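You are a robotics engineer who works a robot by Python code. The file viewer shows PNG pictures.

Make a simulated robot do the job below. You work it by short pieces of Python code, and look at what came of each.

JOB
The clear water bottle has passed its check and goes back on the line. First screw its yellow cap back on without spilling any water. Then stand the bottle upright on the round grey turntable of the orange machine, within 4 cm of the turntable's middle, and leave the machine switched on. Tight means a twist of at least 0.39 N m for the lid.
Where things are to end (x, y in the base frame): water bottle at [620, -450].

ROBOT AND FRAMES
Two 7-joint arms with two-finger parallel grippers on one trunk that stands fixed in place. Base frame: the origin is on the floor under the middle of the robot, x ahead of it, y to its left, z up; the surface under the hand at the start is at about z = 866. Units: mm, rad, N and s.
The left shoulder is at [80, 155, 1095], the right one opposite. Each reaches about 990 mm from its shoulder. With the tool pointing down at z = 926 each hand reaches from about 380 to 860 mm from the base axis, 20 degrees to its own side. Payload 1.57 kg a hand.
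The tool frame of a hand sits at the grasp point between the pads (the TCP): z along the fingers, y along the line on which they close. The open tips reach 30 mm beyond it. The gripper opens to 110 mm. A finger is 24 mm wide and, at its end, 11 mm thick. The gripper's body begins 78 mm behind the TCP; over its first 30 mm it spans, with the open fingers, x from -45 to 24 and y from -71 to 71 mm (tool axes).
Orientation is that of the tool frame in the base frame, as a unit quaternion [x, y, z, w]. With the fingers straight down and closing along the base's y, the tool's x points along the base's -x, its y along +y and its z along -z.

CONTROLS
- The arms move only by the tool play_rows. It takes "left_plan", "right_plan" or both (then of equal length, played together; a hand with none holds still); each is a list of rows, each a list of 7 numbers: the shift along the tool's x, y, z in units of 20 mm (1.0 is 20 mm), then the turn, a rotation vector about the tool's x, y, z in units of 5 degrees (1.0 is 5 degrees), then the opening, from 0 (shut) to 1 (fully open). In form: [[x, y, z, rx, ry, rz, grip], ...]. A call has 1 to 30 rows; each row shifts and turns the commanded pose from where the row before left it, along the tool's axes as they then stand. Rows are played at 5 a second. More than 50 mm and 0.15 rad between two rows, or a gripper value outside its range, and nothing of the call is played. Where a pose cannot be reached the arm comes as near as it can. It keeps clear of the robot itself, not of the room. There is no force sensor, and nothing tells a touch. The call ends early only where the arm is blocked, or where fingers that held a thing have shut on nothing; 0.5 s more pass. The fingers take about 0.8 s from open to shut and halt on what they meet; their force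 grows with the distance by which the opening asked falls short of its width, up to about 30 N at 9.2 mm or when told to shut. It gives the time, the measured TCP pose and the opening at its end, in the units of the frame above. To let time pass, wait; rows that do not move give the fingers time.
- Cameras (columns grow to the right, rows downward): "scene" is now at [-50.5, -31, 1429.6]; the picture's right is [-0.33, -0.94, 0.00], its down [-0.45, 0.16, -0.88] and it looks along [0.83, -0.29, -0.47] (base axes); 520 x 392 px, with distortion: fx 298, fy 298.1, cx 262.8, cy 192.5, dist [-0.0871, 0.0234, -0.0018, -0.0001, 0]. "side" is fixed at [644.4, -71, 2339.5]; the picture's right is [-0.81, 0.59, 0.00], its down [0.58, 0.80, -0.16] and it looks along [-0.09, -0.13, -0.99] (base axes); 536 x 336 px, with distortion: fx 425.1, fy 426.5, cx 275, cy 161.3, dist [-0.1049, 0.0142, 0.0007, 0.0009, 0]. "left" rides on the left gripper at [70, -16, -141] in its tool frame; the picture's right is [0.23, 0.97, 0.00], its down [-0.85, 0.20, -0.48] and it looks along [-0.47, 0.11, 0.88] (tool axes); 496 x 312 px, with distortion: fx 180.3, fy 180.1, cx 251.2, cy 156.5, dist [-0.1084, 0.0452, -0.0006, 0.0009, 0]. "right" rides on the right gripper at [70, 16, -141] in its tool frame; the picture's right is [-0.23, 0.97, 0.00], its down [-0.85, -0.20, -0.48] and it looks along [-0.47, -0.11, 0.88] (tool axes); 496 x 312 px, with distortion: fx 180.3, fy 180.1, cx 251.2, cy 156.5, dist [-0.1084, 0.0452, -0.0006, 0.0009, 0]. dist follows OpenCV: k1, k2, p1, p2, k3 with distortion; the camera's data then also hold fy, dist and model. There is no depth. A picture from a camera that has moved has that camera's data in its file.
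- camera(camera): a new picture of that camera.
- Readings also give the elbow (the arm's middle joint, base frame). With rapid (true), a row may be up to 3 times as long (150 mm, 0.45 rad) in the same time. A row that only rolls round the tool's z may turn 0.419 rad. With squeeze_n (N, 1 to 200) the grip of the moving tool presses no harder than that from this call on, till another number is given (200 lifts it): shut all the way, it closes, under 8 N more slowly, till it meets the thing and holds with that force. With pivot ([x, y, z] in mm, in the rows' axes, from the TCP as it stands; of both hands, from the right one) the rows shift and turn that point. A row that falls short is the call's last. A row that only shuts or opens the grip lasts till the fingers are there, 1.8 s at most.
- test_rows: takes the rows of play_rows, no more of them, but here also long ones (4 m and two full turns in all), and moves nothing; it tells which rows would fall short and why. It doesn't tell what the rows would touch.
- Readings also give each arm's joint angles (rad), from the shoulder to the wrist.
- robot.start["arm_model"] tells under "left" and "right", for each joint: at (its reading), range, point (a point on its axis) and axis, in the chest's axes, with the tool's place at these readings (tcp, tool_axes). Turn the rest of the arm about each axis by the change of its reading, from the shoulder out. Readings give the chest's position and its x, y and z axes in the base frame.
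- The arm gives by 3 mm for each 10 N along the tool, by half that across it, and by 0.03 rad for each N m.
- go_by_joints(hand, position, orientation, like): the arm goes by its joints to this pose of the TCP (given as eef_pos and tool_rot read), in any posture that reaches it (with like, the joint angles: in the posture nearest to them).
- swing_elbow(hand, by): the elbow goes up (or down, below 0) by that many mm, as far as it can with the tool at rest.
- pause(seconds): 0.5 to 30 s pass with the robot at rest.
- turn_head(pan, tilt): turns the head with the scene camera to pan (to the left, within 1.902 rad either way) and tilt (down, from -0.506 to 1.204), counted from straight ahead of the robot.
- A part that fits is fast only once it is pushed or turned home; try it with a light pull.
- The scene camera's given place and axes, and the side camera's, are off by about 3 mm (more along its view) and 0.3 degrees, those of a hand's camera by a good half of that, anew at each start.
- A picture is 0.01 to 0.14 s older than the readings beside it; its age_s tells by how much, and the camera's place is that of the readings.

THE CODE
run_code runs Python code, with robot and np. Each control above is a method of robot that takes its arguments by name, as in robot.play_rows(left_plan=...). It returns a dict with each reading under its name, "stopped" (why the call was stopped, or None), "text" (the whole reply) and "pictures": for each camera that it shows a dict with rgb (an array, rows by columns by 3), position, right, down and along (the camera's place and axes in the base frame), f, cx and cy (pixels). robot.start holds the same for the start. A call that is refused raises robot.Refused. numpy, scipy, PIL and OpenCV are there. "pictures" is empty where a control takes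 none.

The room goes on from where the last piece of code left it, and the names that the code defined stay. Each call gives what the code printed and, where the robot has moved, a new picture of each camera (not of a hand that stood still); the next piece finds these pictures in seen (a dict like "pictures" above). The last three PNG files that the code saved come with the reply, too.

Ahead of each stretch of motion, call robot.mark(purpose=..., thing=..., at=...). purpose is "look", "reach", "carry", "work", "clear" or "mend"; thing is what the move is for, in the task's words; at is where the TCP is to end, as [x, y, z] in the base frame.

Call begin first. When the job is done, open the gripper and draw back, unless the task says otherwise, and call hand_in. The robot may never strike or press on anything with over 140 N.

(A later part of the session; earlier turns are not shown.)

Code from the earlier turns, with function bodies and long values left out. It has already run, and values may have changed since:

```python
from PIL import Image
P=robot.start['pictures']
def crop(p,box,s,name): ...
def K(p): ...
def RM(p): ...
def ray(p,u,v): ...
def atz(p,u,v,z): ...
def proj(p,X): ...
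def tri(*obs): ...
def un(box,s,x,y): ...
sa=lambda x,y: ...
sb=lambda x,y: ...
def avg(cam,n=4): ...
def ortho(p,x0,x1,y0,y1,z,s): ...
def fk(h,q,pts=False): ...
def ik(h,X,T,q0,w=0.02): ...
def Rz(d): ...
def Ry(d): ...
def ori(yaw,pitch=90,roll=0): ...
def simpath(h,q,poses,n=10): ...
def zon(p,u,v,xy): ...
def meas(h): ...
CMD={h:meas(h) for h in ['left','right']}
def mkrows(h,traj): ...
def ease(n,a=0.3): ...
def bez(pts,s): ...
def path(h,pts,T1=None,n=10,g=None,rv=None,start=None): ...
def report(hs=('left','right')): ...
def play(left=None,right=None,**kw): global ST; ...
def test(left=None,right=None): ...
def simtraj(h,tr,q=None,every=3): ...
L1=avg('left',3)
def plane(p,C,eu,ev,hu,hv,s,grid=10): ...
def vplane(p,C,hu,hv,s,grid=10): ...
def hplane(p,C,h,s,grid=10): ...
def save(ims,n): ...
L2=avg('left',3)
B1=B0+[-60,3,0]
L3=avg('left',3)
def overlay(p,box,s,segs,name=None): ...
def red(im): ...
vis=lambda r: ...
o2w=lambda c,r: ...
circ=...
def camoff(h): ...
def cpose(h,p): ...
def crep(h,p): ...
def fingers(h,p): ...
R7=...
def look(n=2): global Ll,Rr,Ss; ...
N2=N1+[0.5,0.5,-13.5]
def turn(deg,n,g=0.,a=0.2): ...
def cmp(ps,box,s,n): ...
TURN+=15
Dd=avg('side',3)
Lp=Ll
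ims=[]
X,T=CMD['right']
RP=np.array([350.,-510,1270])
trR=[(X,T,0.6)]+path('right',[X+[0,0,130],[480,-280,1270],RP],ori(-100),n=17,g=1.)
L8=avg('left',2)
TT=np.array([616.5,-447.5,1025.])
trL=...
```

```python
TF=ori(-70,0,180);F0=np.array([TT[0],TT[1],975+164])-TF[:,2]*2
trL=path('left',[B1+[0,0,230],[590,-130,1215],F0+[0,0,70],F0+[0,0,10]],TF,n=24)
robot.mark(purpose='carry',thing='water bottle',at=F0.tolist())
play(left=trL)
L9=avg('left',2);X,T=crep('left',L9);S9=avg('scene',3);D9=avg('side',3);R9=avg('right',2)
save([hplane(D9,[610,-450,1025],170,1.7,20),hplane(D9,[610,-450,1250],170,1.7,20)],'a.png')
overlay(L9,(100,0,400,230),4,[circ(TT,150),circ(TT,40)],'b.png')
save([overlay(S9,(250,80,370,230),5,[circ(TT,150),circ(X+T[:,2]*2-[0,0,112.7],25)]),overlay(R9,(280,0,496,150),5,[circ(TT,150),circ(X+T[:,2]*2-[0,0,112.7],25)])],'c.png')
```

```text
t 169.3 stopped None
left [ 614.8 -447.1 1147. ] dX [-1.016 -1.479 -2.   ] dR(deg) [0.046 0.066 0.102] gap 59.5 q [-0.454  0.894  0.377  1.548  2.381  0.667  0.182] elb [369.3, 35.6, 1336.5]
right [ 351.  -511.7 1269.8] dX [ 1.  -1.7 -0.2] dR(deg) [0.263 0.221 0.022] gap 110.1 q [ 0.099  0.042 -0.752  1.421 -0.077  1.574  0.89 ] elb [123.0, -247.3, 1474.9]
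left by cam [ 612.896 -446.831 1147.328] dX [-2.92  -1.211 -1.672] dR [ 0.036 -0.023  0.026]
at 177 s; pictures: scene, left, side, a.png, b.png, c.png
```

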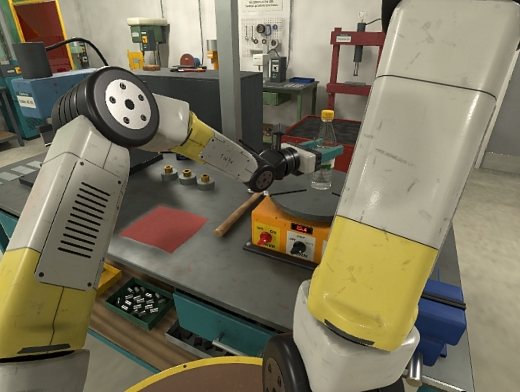

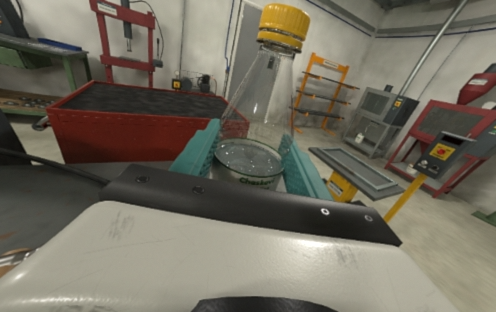

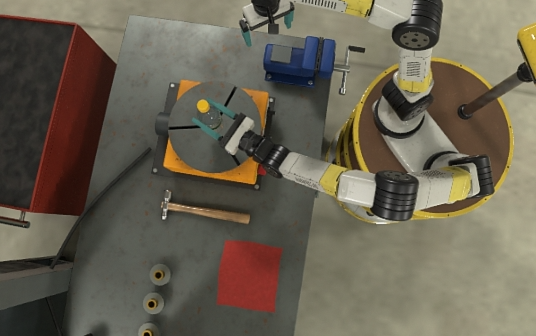

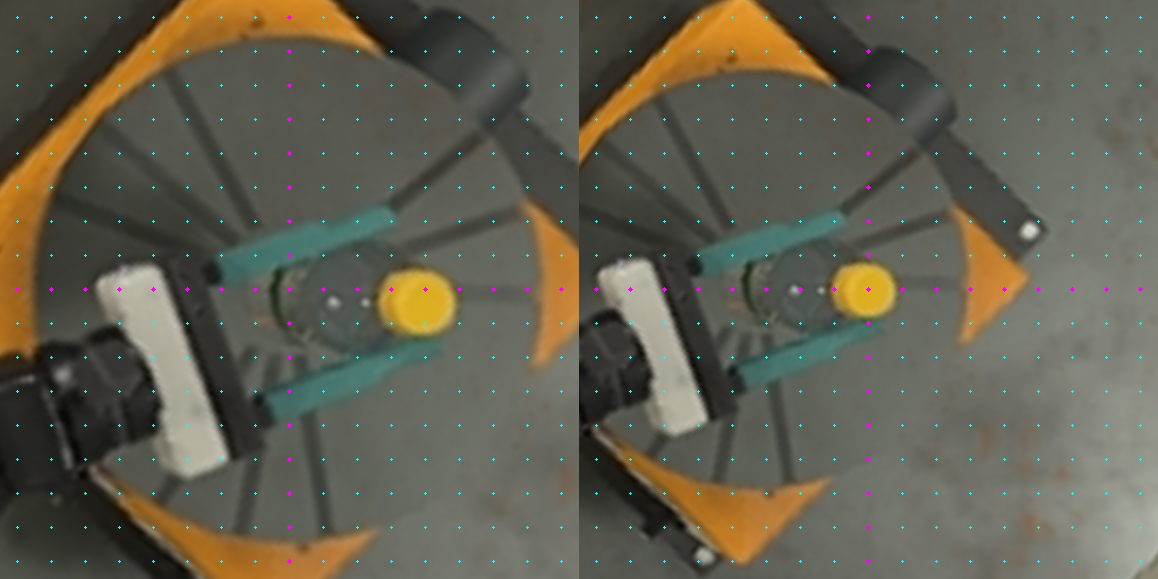

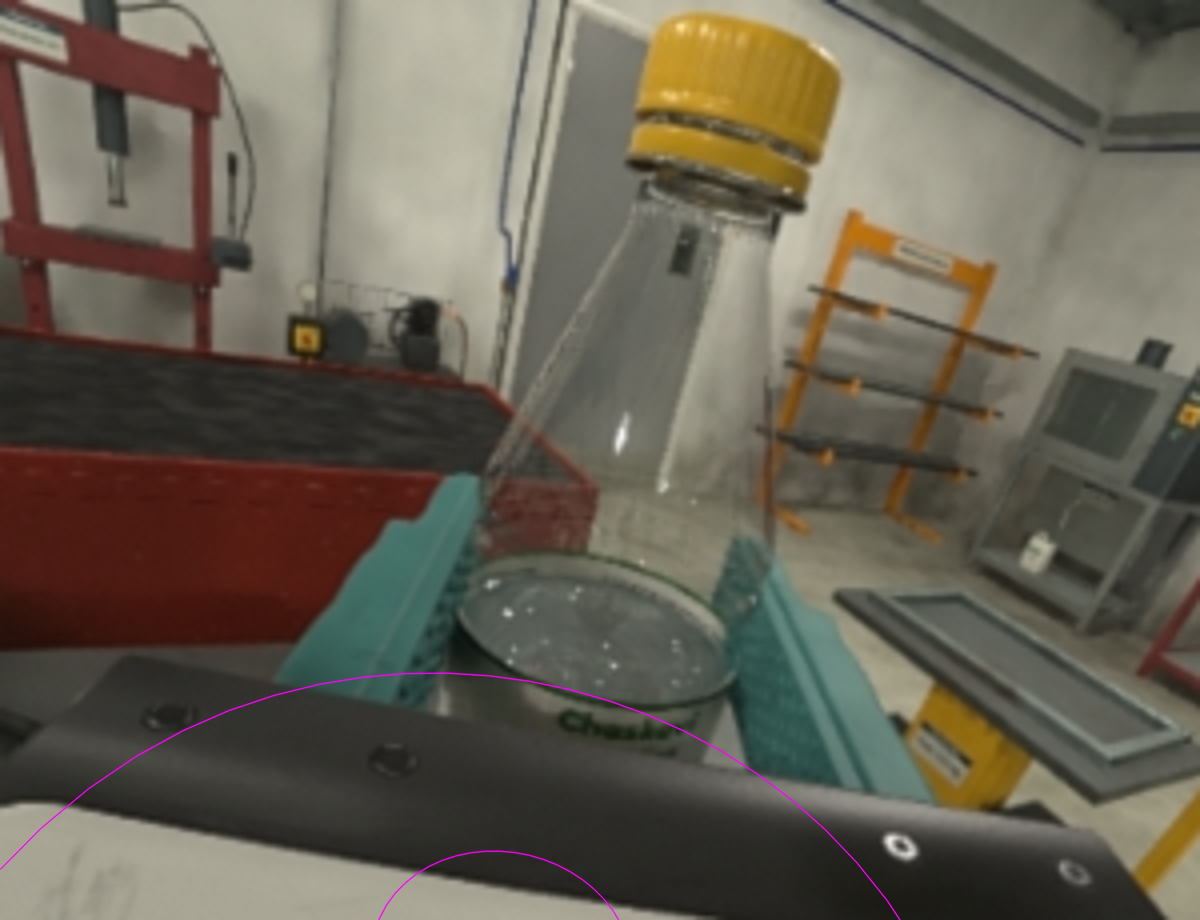

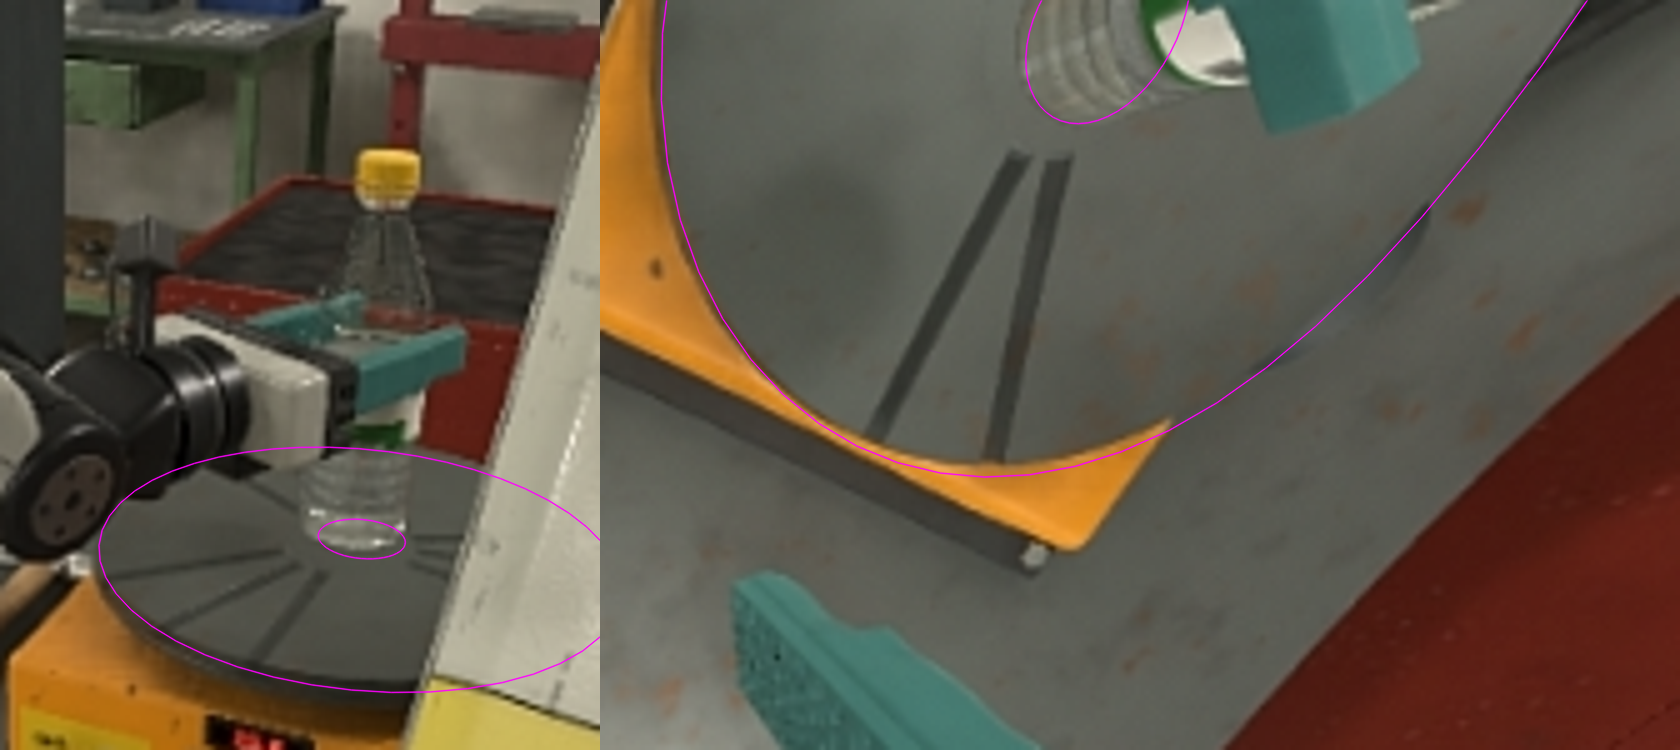

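```python
F1=F0+[0.5,0,-0.7]
robot.mark(purpose='carry',thing='water bottle',at=F1.tolist())
play(left=path('left',[F1],TF,n=4)+[(F1,TF,0.),(F1,TF,1.)])
L10=avg('left',1);crep('left',L10);S10=avg('scene',1)
crop(S10,(250,80,370,230),6,'c.png')
```

```text
t 179.9 stopped None
left [ 615.6 -444.9 1137.8] dX [-0.716  0.721 -0.5  ] dR(deg) [ 0.159  0.086 -0.011] gap 109.8 q [-0.449  0.913  0.375  1.545  2.368  0.679  0.183] elb [371.8, 32.7, 1327.8]
right [ 350.9 -511.7 1269.8] dX [ 0.9 -1.7 -0.2] dR(deg) [0.263 0.221 0.022] gap 110.1 q [ 0.099  0.042 -0.752  1.421 -0.075  1.574  0.888] elb [123.0, -247.3, 1474.9]
left by cam [ 616.174 -446.012 1137.599] dX [-0.142 -0.391 -0.701] dR [ 0.276  0.066 -0.104]
at 182 s; pictures: scene, left, side, c.png
```

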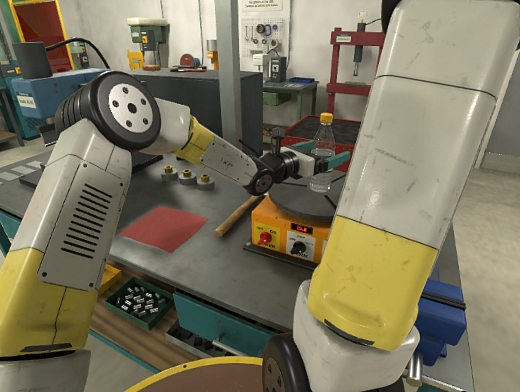

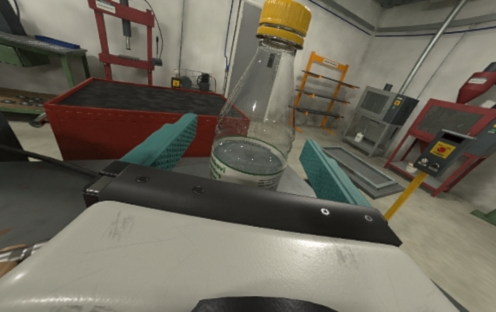

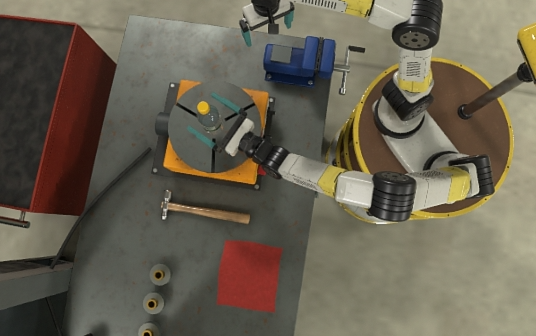

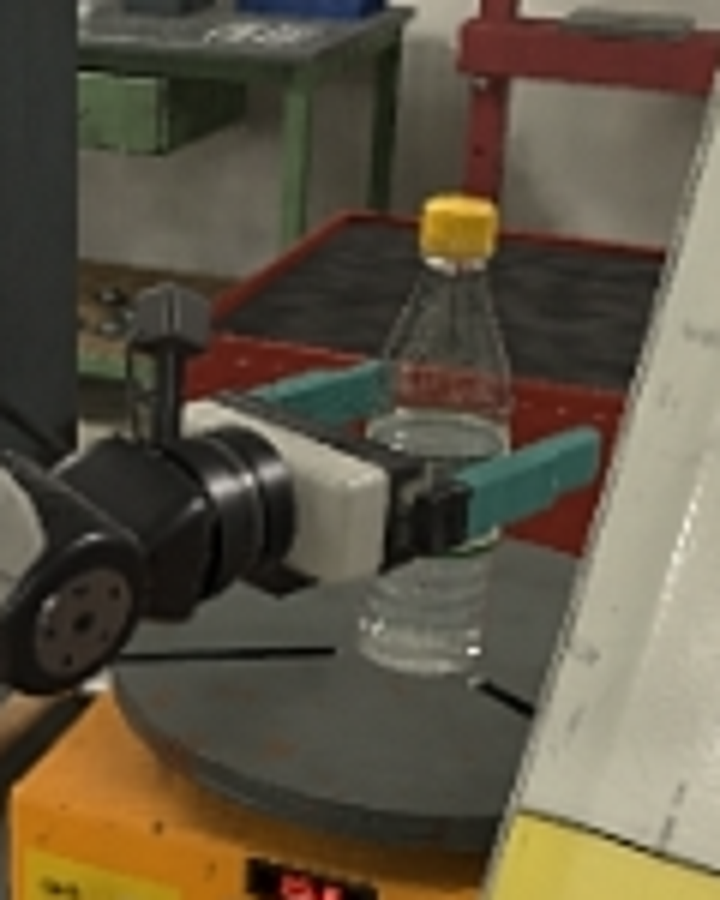

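```python
E=F1-TF[:,2]*200+[0,0,25]
tr=path('left',[F1-TF[:,2]*100,E],TF,n=10)
robot.mark(purpose='clear',thing='water bottle',at=E.tolist())
play(left=tr)
ls=[]
for i in range(6):
    d=robot.camera(camera='side')['pictures']['side'];ls.append(robot.camera(camera='left')['pictures']['left'])
    im=hplane(d,[610,-450,1240],40,4,0).astype(int);m=(im[...,0]>150)&(im[...,1]>110)&(im[...,2]<90)
    r,c=np.nonzero(m);print('cap offset from middle',round(40-r.mean()/4,1),round(40-c.mean()/4,1))
cmp(ls[::2],(215,20,295,180),5,'a.png')
Sf=robot.camera(camera='scene')['pictures']['scene']
cmp((P['scene'],Sf),(110,100,350,280),3,'b.png')
cmp((P['side'],d),(130,30,350,336),3,'c.png')
```

```text
t 185.6 stopped None
left [ 546.7 -259.  1162.2] dX [-1.212 -1.318 -1.1  ] dR(deg) [ 0.206  0.153 -0.19 ] gap 109.8 q [-0.171  0.532  0.358  2.129  2.255  0.939  0.209] elb [303.2, 151.1, 1420.8]
right [ 351.  -511.7 1269.7] dX [ 1.  -1.7 -0.3] dR(deg) [0.263 0.221 0.022] gap 110.1 q [ 0.101  0.045 -0.754  1.419 -0.073  1.574  0.887] elb [122.9, -245.0, 1474.5]
cap offset from middle 1.7 3.1
cap offset from middle 1.5 3.0
cap offset from middle 1.2 3.2
cap offset from middle 0.9 3.5
cap offset from middle 1.2 3.4
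cap offset from middle 1.4 3.4
at 195 s; pictures: scene, left, side, a.png, b.png, c.png
```

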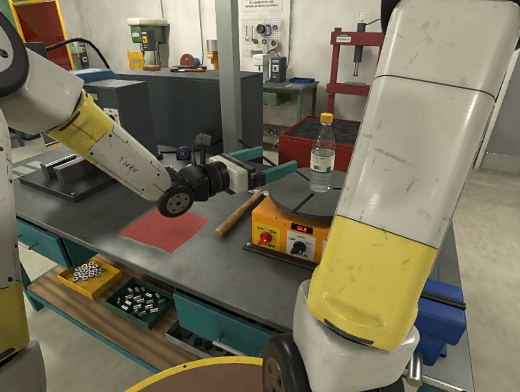

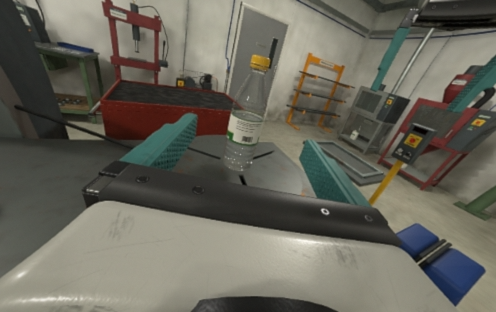

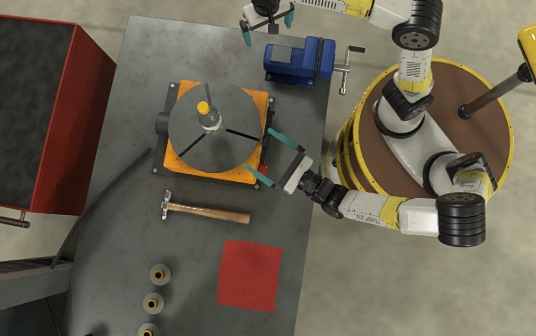

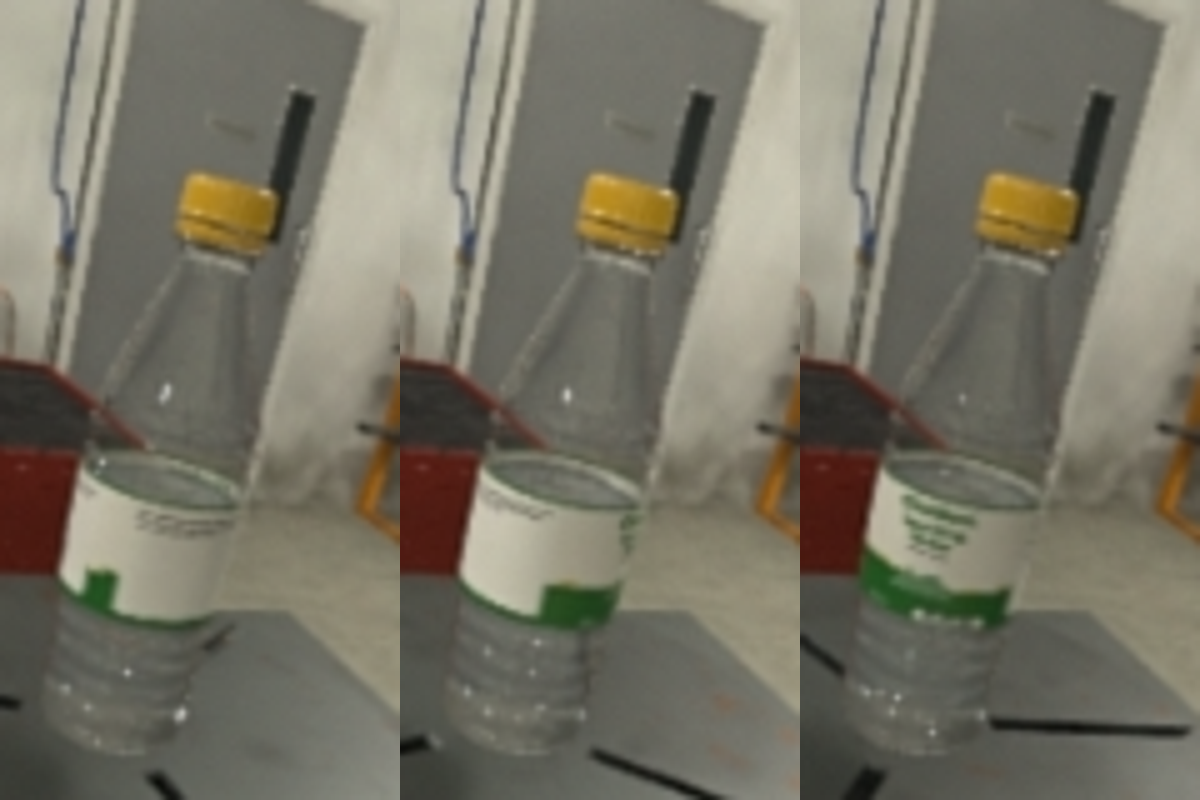

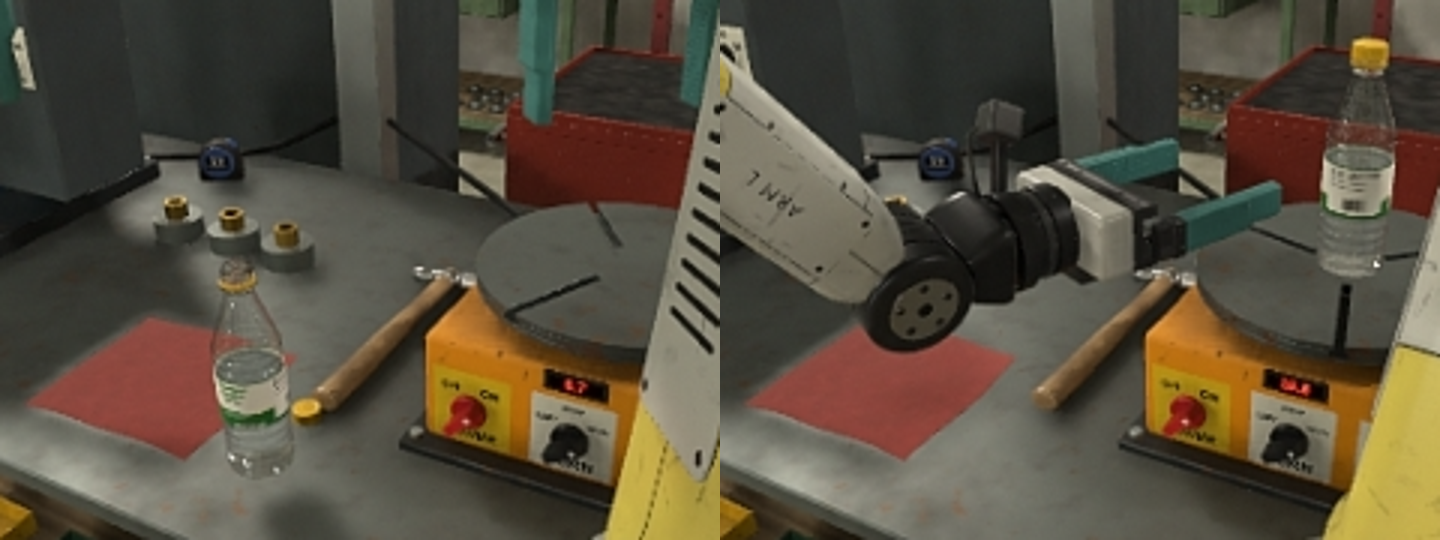

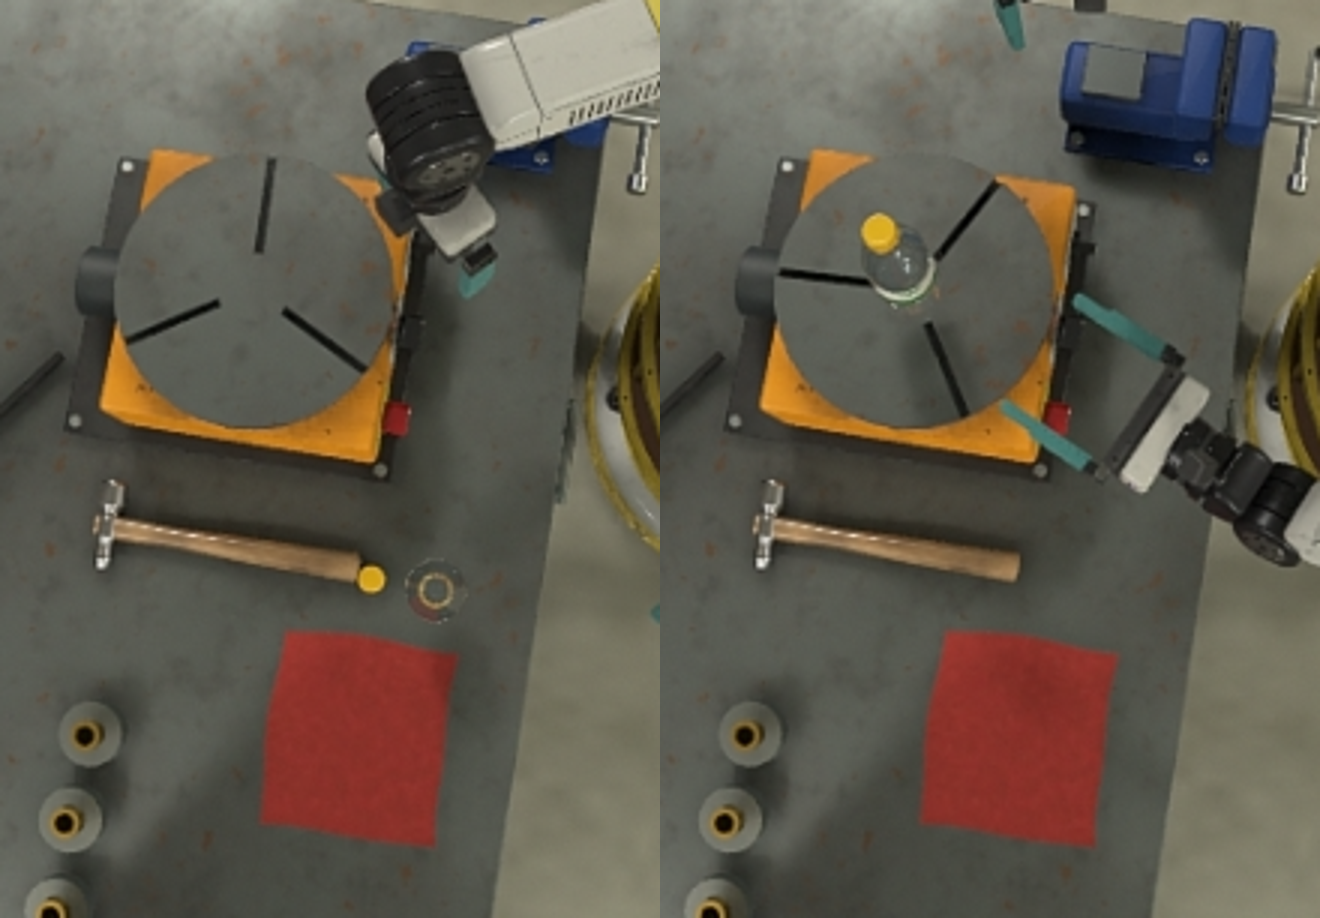

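Request:
hand_in()

```text
Handed in.
```

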